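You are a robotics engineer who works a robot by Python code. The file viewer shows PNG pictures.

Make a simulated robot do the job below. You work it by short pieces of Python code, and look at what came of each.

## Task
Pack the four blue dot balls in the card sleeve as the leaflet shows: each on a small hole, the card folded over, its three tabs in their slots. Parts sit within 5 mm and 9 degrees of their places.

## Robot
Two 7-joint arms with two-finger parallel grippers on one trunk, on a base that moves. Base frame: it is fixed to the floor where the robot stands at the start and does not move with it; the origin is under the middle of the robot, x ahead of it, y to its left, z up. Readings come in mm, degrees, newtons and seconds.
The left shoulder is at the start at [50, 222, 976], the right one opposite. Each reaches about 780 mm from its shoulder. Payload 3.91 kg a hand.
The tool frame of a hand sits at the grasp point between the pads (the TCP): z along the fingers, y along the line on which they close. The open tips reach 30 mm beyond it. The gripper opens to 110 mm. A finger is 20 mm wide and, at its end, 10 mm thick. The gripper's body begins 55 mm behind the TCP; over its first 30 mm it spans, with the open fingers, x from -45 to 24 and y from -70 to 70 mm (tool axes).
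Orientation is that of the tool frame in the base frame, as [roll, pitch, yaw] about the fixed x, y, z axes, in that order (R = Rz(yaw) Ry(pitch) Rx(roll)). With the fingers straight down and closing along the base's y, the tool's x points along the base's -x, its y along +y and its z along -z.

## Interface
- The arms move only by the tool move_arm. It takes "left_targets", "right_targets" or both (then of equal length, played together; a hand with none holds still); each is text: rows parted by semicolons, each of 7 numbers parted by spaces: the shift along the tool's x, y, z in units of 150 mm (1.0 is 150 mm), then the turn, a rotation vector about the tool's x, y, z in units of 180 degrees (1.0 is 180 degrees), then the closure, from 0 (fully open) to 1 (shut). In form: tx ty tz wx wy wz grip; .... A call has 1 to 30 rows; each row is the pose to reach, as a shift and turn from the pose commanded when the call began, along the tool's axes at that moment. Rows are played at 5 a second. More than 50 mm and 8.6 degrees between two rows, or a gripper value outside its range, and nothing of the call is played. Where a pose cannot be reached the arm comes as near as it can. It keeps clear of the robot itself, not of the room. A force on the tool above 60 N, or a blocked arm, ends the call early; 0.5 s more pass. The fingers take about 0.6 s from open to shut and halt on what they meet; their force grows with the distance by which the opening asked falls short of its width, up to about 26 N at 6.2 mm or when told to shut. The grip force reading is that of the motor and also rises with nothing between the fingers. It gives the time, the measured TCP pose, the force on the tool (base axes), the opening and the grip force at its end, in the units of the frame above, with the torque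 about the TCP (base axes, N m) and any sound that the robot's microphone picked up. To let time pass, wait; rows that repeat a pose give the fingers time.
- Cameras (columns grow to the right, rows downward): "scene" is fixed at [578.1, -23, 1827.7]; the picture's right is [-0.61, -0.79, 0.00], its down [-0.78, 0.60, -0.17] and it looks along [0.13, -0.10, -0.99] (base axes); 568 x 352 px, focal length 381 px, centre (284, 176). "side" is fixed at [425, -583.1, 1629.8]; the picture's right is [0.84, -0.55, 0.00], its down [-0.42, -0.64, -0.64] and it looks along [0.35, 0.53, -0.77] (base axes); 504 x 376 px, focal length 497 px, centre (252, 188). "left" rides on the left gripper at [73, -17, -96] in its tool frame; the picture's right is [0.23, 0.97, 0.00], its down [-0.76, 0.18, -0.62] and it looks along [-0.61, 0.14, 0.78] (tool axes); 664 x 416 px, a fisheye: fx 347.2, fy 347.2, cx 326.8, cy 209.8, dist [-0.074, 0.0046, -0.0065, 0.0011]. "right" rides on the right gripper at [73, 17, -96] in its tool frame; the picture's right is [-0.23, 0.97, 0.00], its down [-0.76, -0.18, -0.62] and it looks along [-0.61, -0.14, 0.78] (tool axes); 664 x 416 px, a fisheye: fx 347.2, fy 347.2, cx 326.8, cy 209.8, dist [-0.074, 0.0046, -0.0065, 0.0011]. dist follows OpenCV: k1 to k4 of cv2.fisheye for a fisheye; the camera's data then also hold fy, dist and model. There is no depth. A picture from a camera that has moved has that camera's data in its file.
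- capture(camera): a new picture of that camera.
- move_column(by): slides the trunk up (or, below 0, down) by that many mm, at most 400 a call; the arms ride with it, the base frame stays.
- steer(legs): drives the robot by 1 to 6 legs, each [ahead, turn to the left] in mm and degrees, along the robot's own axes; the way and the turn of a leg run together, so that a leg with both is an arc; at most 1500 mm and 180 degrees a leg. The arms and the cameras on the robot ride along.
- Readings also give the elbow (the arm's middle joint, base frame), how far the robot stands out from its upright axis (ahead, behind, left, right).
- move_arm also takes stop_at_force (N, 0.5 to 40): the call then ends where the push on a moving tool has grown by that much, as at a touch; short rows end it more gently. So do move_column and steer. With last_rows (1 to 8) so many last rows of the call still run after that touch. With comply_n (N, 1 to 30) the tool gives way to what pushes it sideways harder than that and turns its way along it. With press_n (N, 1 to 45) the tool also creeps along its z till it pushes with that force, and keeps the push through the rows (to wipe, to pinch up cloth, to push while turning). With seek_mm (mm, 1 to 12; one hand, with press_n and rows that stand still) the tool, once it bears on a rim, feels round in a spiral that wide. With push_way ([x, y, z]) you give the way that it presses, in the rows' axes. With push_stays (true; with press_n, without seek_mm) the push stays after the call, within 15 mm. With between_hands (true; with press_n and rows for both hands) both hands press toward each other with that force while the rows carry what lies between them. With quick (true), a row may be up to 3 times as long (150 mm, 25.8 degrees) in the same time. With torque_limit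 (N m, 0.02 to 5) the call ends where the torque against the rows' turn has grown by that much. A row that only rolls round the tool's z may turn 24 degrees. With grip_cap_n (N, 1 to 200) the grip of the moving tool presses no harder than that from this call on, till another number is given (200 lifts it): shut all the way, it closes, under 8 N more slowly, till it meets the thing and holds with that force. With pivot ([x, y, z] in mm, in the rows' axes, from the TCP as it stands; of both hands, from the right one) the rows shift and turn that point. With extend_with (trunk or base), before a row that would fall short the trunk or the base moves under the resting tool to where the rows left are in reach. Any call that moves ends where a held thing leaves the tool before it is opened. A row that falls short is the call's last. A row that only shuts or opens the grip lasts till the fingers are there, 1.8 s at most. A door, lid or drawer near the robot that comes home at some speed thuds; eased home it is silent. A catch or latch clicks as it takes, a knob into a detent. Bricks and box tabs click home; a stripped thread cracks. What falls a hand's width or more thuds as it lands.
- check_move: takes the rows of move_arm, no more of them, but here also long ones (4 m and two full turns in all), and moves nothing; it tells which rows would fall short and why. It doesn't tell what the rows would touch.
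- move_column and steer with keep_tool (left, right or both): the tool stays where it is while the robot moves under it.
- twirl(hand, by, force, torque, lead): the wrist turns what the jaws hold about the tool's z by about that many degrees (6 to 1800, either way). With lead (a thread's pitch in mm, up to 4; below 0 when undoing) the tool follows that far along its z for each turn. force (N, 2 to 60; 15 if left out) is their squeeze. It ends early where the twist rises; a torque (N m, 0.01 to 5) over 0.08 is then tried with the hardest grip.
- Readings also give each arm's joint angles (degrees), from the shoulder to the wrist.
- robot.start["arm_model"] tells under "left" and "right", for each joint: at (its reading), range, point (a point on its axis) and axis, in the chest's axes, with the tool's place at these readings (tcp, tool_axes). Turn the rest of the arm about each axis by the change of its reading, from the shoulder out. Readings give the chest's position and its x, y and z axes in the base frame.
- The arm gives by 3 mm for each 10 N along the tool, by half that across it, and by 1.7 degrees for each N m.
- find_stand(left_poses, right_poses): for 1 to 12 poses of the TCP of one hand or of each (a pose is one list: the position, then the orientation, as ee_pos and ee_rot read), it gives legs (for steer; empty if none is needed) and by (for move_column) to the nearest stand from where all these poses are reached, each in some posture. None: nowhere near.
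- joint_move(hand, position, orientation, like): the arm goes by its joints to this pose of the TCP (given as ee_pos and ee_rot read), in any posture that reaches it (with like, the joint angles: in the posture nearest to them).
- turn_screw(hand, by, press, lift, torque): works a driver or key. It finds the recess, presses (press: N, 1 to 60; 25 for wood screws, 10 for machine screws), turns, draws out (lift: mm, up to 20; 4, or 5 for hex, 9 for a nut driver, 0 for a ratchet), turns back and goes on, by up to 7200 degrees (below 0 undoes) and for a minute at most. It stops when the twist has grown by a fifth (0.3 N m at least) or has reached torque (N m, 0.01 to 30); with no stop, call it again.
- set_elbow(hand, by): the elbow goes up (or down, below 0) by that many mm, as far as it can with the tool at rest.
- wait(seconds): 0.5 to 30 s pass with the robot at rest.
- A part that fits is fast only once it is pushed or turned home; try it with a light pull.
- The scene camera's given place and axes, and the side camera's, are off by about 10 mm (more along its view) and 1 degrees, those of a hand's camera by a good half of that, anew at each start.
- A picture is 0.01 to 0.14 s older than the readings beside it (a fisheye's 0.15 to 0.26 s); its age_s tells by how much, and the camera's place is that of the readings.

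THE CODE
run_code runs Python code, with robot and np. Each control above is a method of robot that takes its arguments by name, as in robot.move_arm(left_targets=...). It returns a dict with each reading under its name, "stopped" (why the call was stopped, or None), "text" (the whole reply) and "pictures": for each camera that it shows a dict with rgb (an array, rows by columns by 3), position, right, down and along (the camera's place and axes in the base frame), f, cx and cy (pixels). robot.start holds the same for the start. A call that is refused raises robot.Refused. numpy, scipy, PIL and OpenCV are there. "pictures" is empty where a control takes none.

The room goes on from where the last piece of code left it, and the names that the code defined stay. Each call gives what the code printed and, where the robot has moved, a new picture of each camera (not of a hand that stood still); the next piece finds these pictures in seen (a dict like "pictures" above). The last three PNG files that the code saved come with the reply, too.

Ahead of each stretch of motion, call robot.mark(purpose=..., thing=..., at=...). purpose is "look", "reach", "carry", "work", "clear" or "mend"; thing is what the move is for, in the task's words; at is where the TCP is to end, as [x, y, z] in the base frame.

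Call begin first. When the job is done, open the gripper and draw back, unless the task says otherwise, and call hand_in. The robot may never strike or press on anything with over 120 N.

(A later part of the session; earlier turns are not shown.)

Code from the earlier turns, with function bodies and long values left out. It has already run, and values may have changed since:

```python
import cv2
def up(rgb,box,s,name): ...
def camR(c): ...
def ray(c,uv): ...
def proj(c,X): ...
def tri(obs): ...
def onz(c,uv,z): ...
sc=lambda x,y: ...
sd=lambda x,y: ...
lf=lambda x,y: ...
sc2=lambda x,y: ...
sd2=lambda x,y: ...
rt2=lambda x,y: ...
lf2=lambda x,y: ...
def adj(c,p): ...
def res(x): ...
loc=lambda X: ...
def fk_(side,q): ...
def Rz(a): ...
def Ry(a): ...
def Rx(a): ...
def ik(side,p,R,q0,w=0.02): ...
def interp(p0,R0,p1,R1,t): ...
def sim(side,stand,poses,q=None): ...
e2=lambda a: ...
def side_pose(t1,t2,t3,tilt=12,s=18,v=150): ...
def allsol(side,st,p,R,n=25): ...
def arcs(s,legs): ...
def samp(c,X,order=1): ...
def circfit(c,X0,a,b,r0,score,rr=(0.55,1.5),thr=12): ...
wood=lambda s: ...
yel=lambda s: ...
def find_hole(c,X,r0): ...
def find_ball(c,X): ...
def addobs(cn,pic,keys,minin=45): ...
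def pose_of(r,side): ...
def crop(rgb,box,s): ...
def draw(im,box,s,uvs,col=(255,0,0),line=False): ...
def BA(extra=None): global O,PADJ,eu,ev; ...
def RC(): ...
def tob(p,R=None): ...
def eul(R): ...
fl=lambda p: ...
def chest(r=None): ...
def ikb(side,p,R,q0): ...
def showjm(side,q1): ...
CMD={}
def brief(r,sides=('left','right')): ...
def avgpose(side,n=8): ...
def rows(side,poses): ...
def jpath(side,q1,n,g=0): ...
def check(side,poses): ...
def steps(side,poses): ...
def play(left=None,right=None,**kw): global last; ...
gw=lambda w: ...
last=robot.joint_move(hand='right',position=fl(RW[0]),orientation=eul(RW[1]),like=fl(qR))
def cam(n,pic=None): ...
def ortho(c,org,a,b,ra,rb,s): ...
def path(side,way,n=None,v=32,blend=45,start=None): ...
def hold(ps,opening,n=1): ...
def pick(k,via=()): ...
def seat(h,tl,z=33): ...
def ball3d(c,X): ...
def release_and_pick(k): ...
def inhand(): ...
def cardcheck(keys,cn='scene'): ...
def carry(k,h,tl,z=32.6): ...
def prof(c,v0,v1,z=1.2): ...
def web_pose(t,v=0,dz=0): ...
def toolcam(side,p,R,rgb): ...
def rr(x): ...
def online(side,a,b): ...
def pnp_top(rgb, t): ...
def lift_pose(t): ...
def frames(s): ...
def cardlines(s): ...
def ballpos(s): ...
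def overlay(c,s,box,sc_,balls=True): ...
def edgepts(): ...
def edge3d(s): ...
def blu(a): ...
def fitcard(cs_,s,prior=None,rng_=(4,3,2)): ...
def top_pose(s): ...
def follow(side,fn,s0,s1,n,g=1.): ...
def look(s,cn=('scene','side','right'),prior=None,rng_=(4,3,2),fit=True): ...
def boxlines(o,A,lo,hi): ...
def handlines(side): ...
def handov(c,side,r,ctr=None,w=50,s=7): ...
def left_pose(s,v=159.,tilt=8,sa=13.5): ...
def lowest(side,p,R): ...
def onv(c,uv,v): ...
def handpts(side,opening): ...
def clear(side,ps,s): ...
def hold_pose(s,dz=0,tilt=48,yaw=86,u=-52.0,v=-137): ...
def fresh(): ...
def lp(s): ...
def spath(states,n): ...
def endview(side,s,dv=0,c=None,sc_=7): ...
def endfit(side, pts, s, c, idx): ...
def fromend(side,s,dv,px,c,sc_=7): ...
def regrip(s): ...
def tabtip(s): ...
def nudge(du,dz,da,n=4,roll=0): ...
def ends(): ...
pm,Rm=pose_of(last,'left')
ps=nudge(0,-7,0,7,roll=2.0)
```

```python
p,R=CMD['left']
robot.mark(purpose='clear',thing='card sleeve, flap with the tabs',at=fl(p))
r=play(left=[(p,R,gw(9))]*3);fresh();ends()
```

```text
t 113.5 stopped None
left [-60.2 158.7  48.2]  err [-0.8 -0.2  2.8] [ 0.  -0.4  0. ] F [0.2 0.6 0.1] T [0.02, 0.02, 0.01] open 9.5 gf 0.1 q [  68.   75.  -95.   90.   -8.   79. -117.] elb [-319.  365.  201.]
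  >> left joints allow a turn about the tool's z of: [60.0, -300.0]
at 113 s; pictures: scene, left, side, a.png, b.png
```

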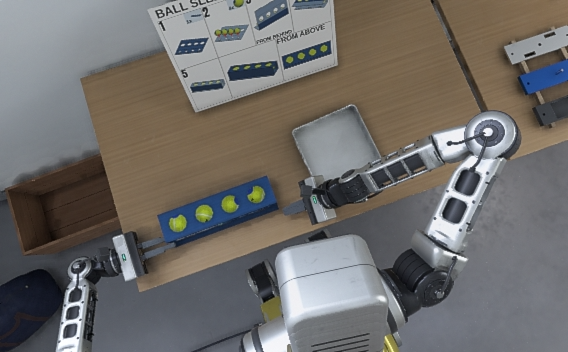

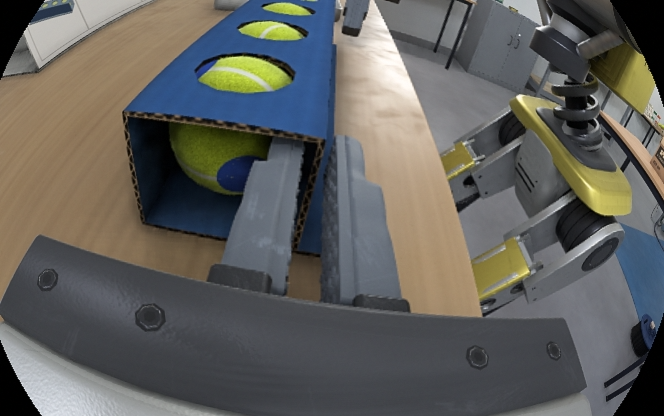

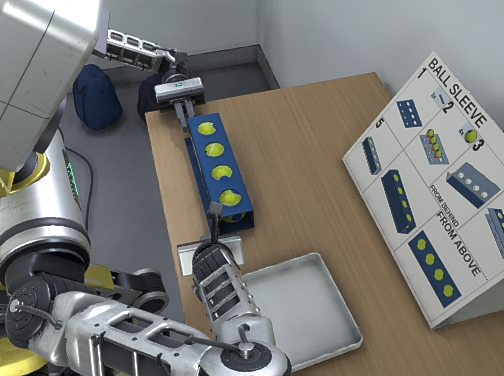

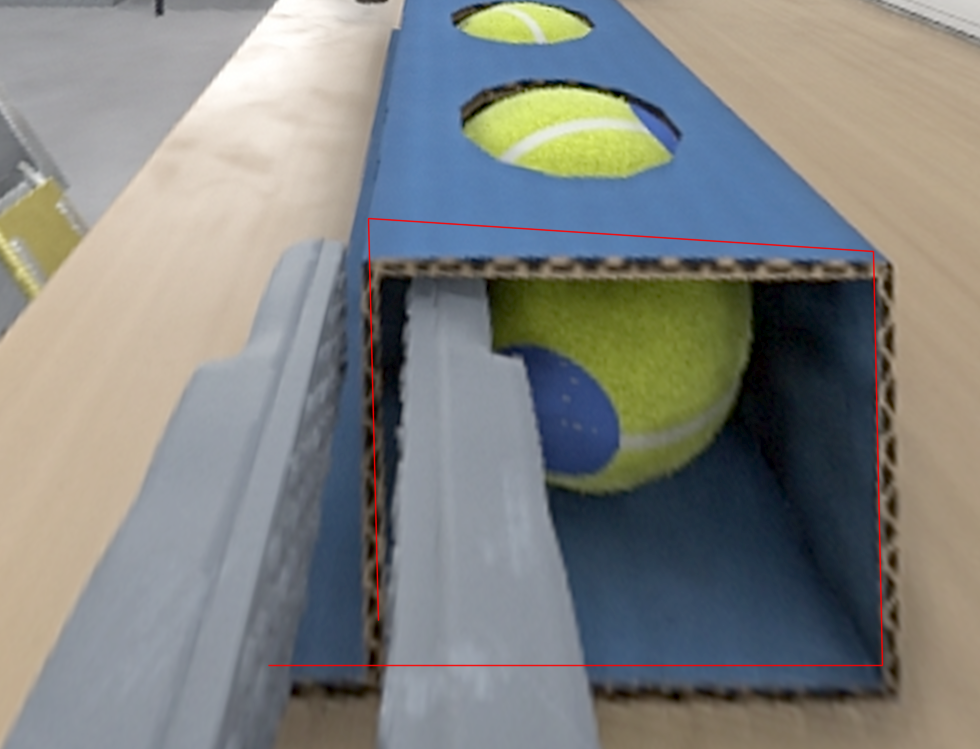

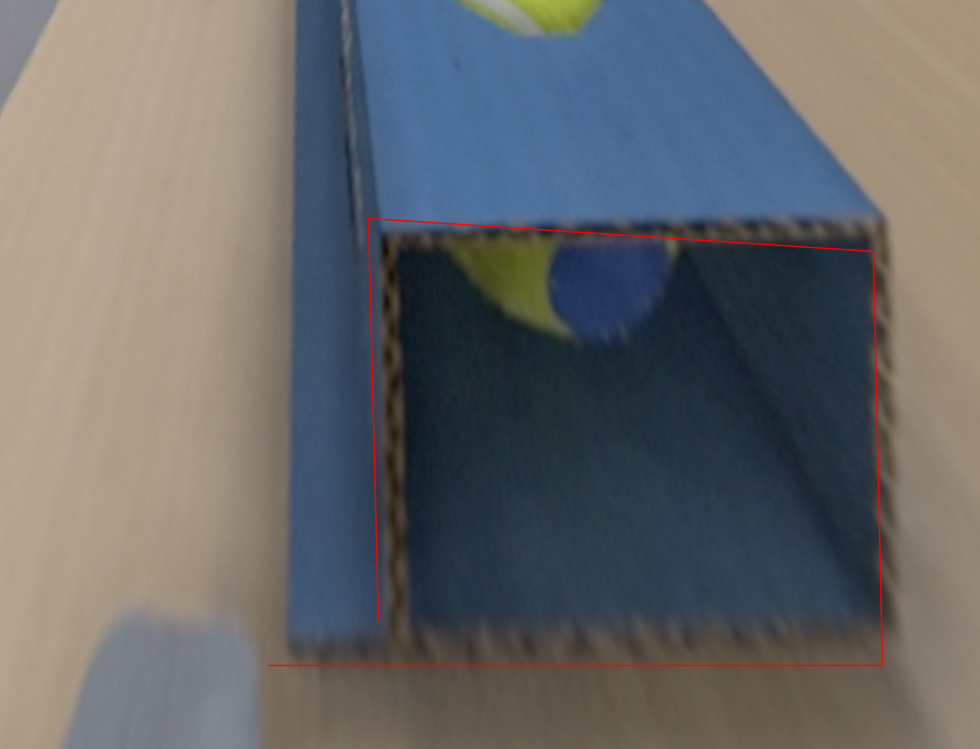

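```python
before=dict(seen)
r=robot.wait(seconds=8);last=r;brief(r);fresh();ends()
for n,box in(('right',(330,30,560,160)),('left',(110,90,330,260))):
    a,b=[cv2.cvtColor(x[n]['rgb'][box[1]:box[3],box[0]:box[2]],cv2.COLOR_RGB2GRAY) for x in(before,seen)]
    pts=cv2.goodFeaturesToTrack(a,30,.05,6);q,st_,_=cv2.calcOpticalFlowPyrLK(a,b,pts,None);d=np.linalg.norm((q-pts)[:,0],axis=1);print(n,'px shift median/max',np.median(d),d.max())
```

```text
t 121.5 stopped None
left [-60.2 158.7  48.2]  err [-0.8 -0.2  2.8] [ 0.  -0.4  0. ] F [ 0.5  0.5 -0.1] T [0.03, 0.03, 0.0] open 9.5 gf 0.2 q [  68.   75.  -95.   90.   -8.   79. -117.] elb [-319.  365.  201.]
right [ -83.5 -183.9   40.3]  err [ 0.2 -1.   0. ] [ 0.3 -0.1 -0.2] F [-0.1 -0.1  0.1] T [-0.01, 0.03, -0.02] open 0.0 gf 0.0 q [ 123.   49. -146.  141. -124.    7.   27.] elb [ -99. -557.  333.]
right px shift median/max 0.6773391 152.5025
left px shift median/max 0.083285466 0.4646807
at 121 s; pictures: scene, side, a.png, b.png
```

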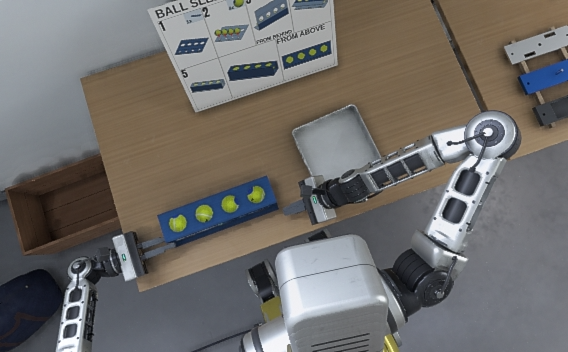

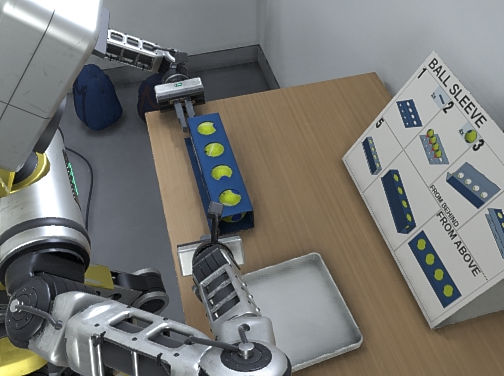

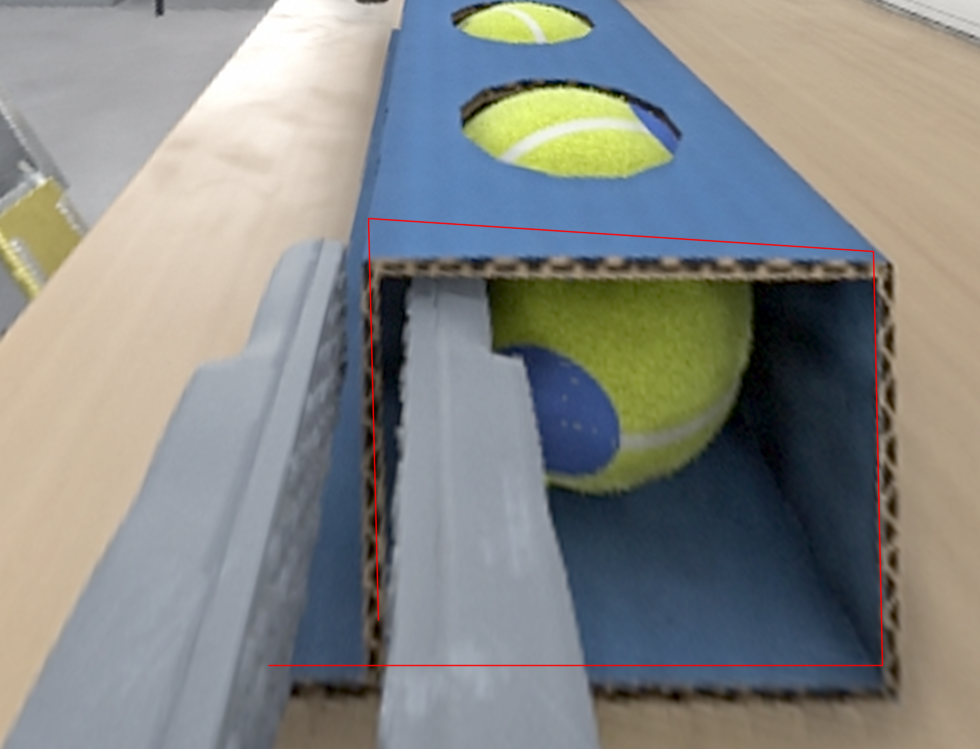

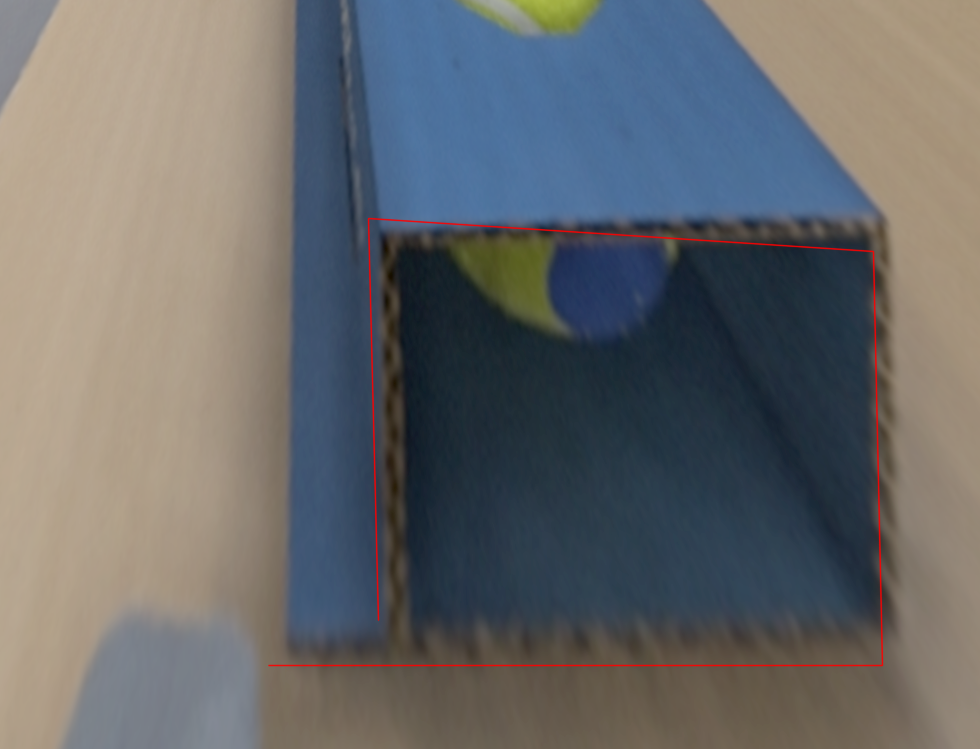

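```python
pl,Rl=CMD['left'];ql=loc(pl);Rl=RC().T@Rl
pr,Rr=CMD['right'];qr=loc(pr);Rr=RC().T@Rr
L=path('left',[(ql+[0,38,1],Rl,9),(ql+[0,100,85],Rl,110)],n=12,blend=14)
Rr_=path('right',[(qr+[16,-14,16],Rr,10),(qr+[80,-70,110],Rr,110)],n=12,blend=14)
a=check('left',L);b=check('right',Rr_)
if 'every row' in a['text'] and 'every row' in b['text']:
    robot.mark(purpose='clear',thing='packed card sleeve',at=fl(L[-1][0]))
    r=play(left=L,right=Rr_);fresh()
    S=look([-19.5,0,0.5,0,90,90,90],cn=('scene','side','left'),prior=lambda s:np.repeat([s[3]/1.],25))
    up(seen['left']['rgb'],(180,30,420,230),5,'c.png')
```

```text
every row is in reach
every row is in reach
t 124.1 stopped None
left [-57.7 254.8 134.1]  err [ 1.7 -4.1  3.7] [1.8 0.7 0.2] F [-0.1 -0.3 -0.3] T [-0.01, -0.03, -0.03] open 108.1 gf 0.0 q [  77.   79.  -89.   75.  -10.   98. -104.] elb [-336.  368.  221.]
right [  -3.6 -252.2  149.8]  err [ 0.1  0.7 -0.5] [ 0.1 -0.1 -0.2] F [ 1.4 -0.4 -0.5] T [0.04, 0.0, -0.03] open 107.8 gf 0.0 q [ 120.   72. -115.  126.  -52.   47.  -41.] elb [-176. -630.  286.]
  >> left joints allow a turn about the tool's z of: [70.0, -280.0]
  >> right joints allow a turn about the tool's z of: [220.0, -130.0]
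fit [-20.1  -1.    0.9   0.6  90.9  87.   90. ] n [157, 139, 126] med 0.57 sd [ 0.1  0.1  0.1  0.2  0.3  0.6 20. ]
at 124 s; pictures: scene, right, left, side, a.png, b.png, c.png
```

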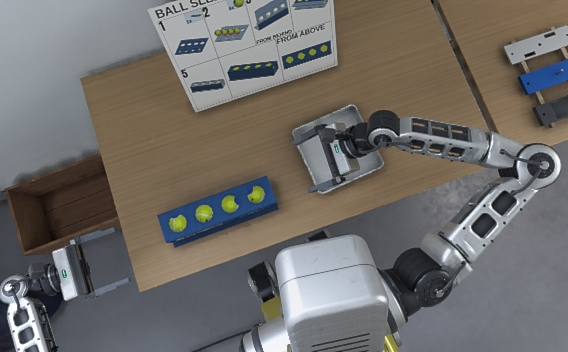

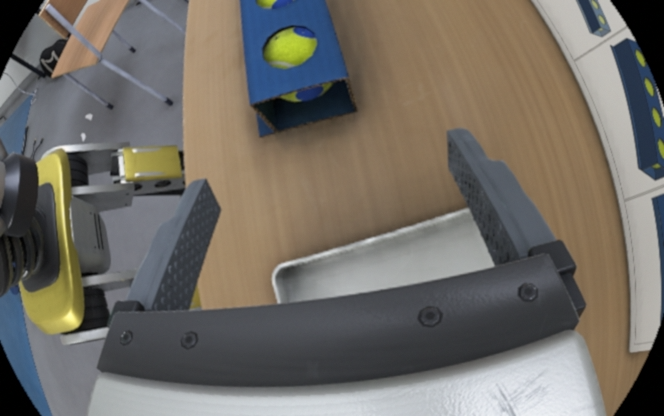

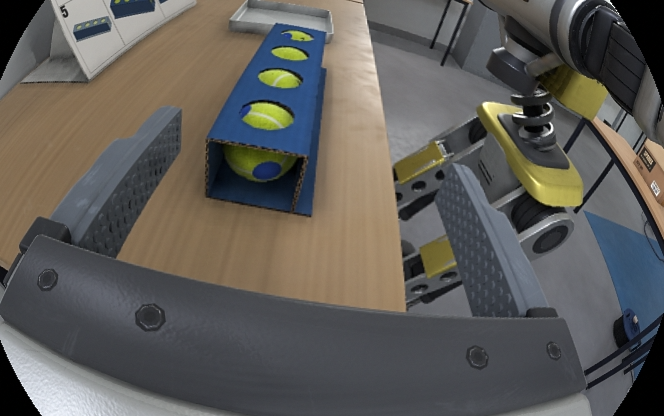

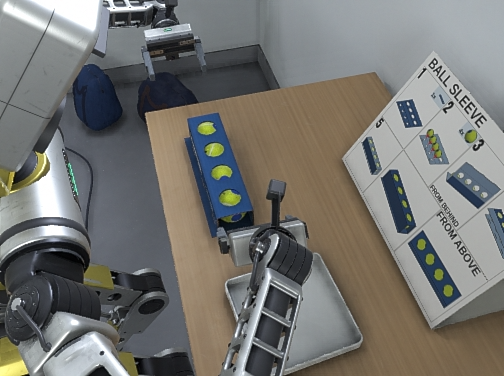

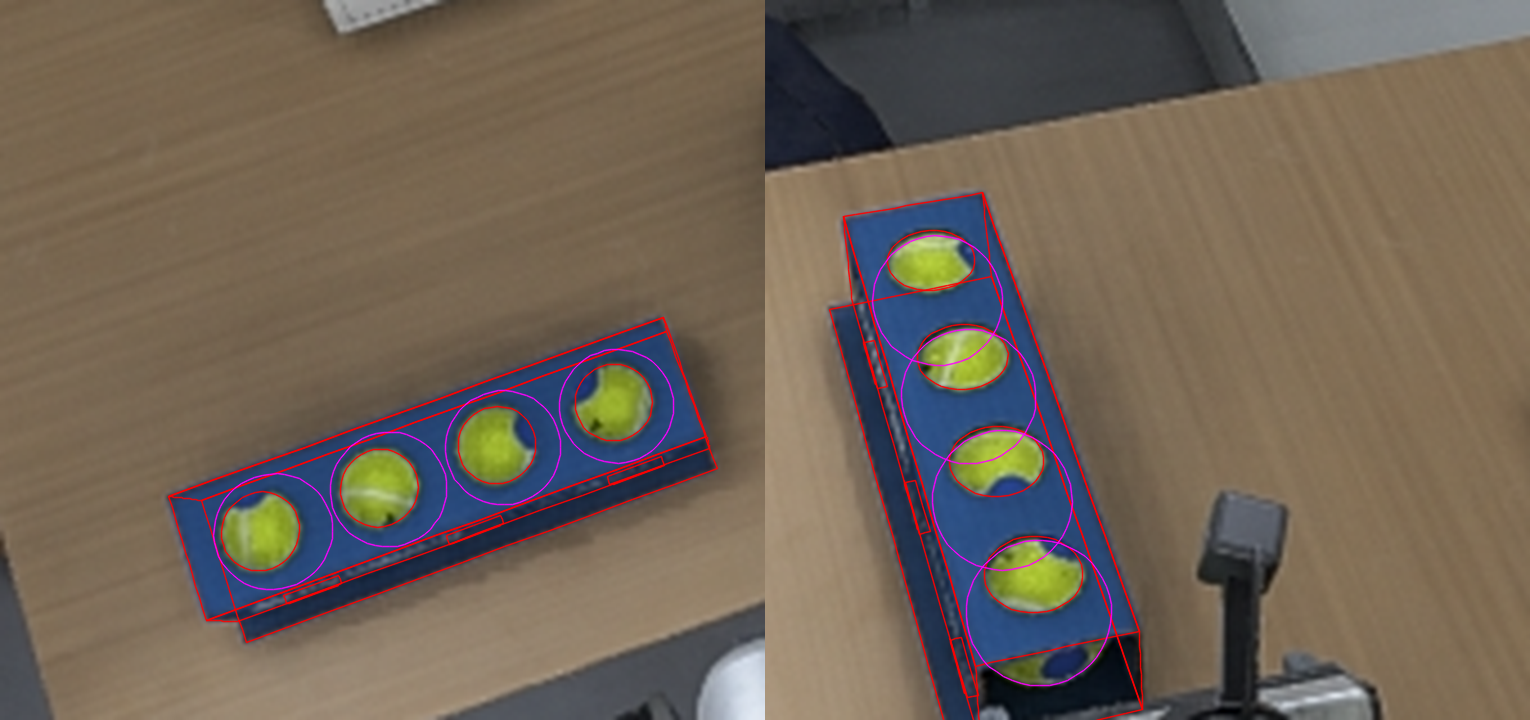

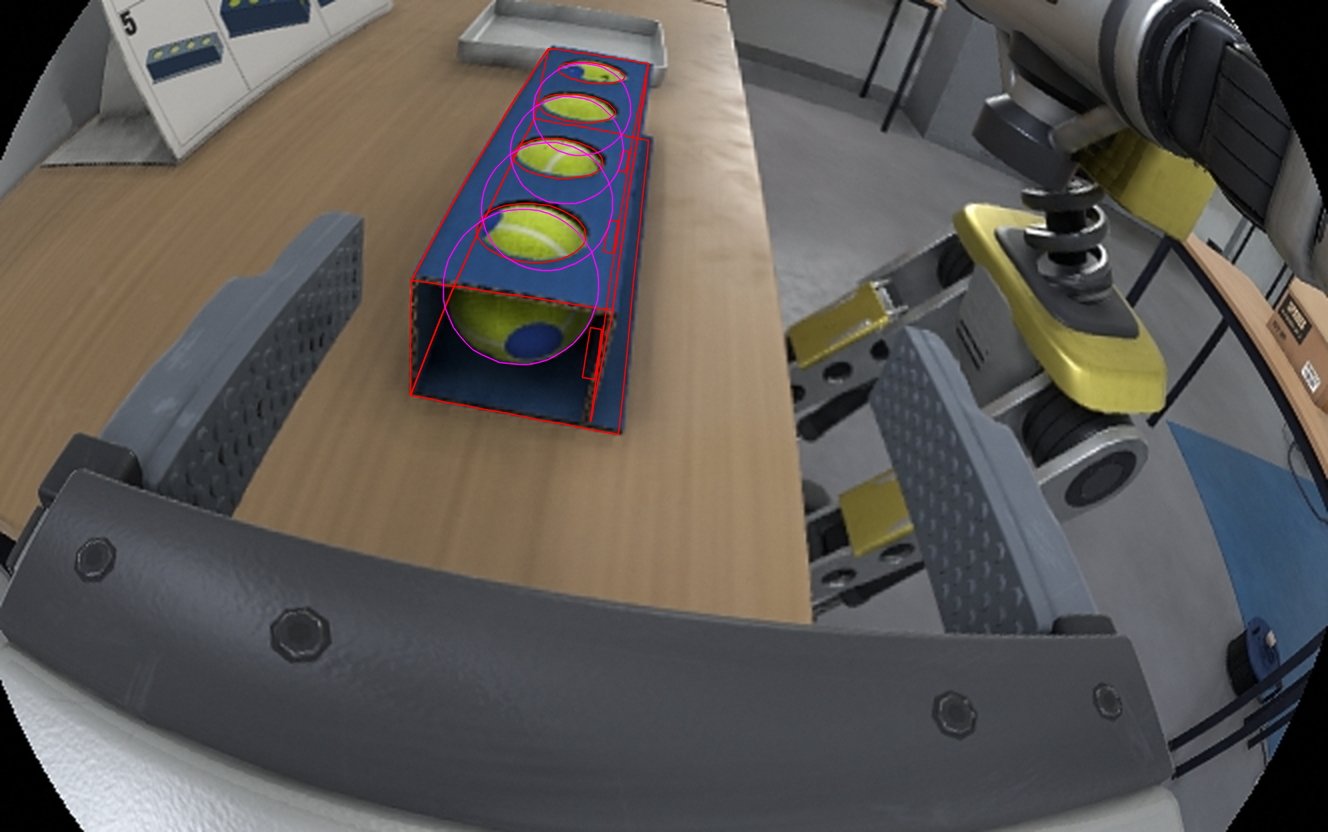

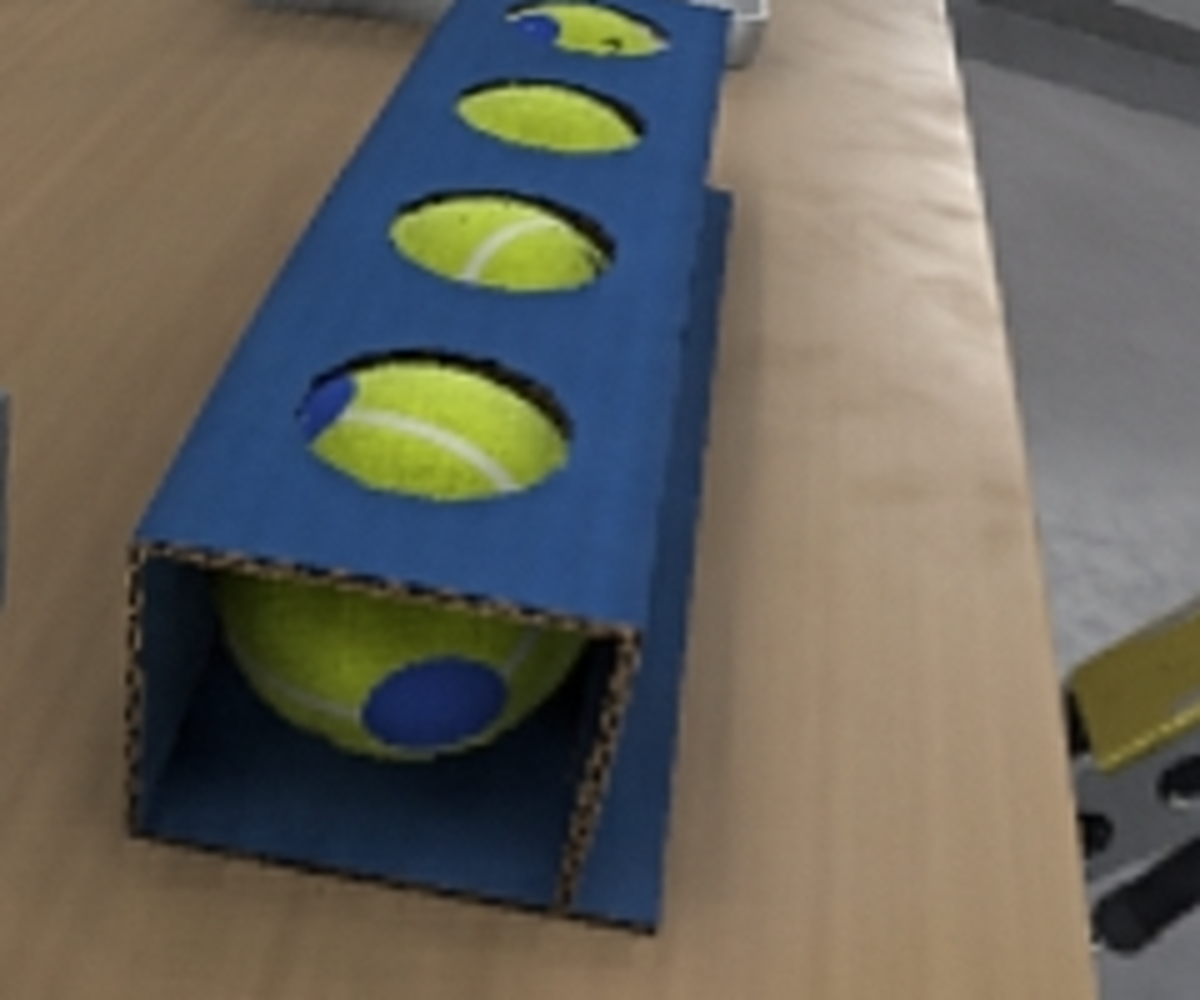

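Request:
hand_in()

```text
Handed in.
```

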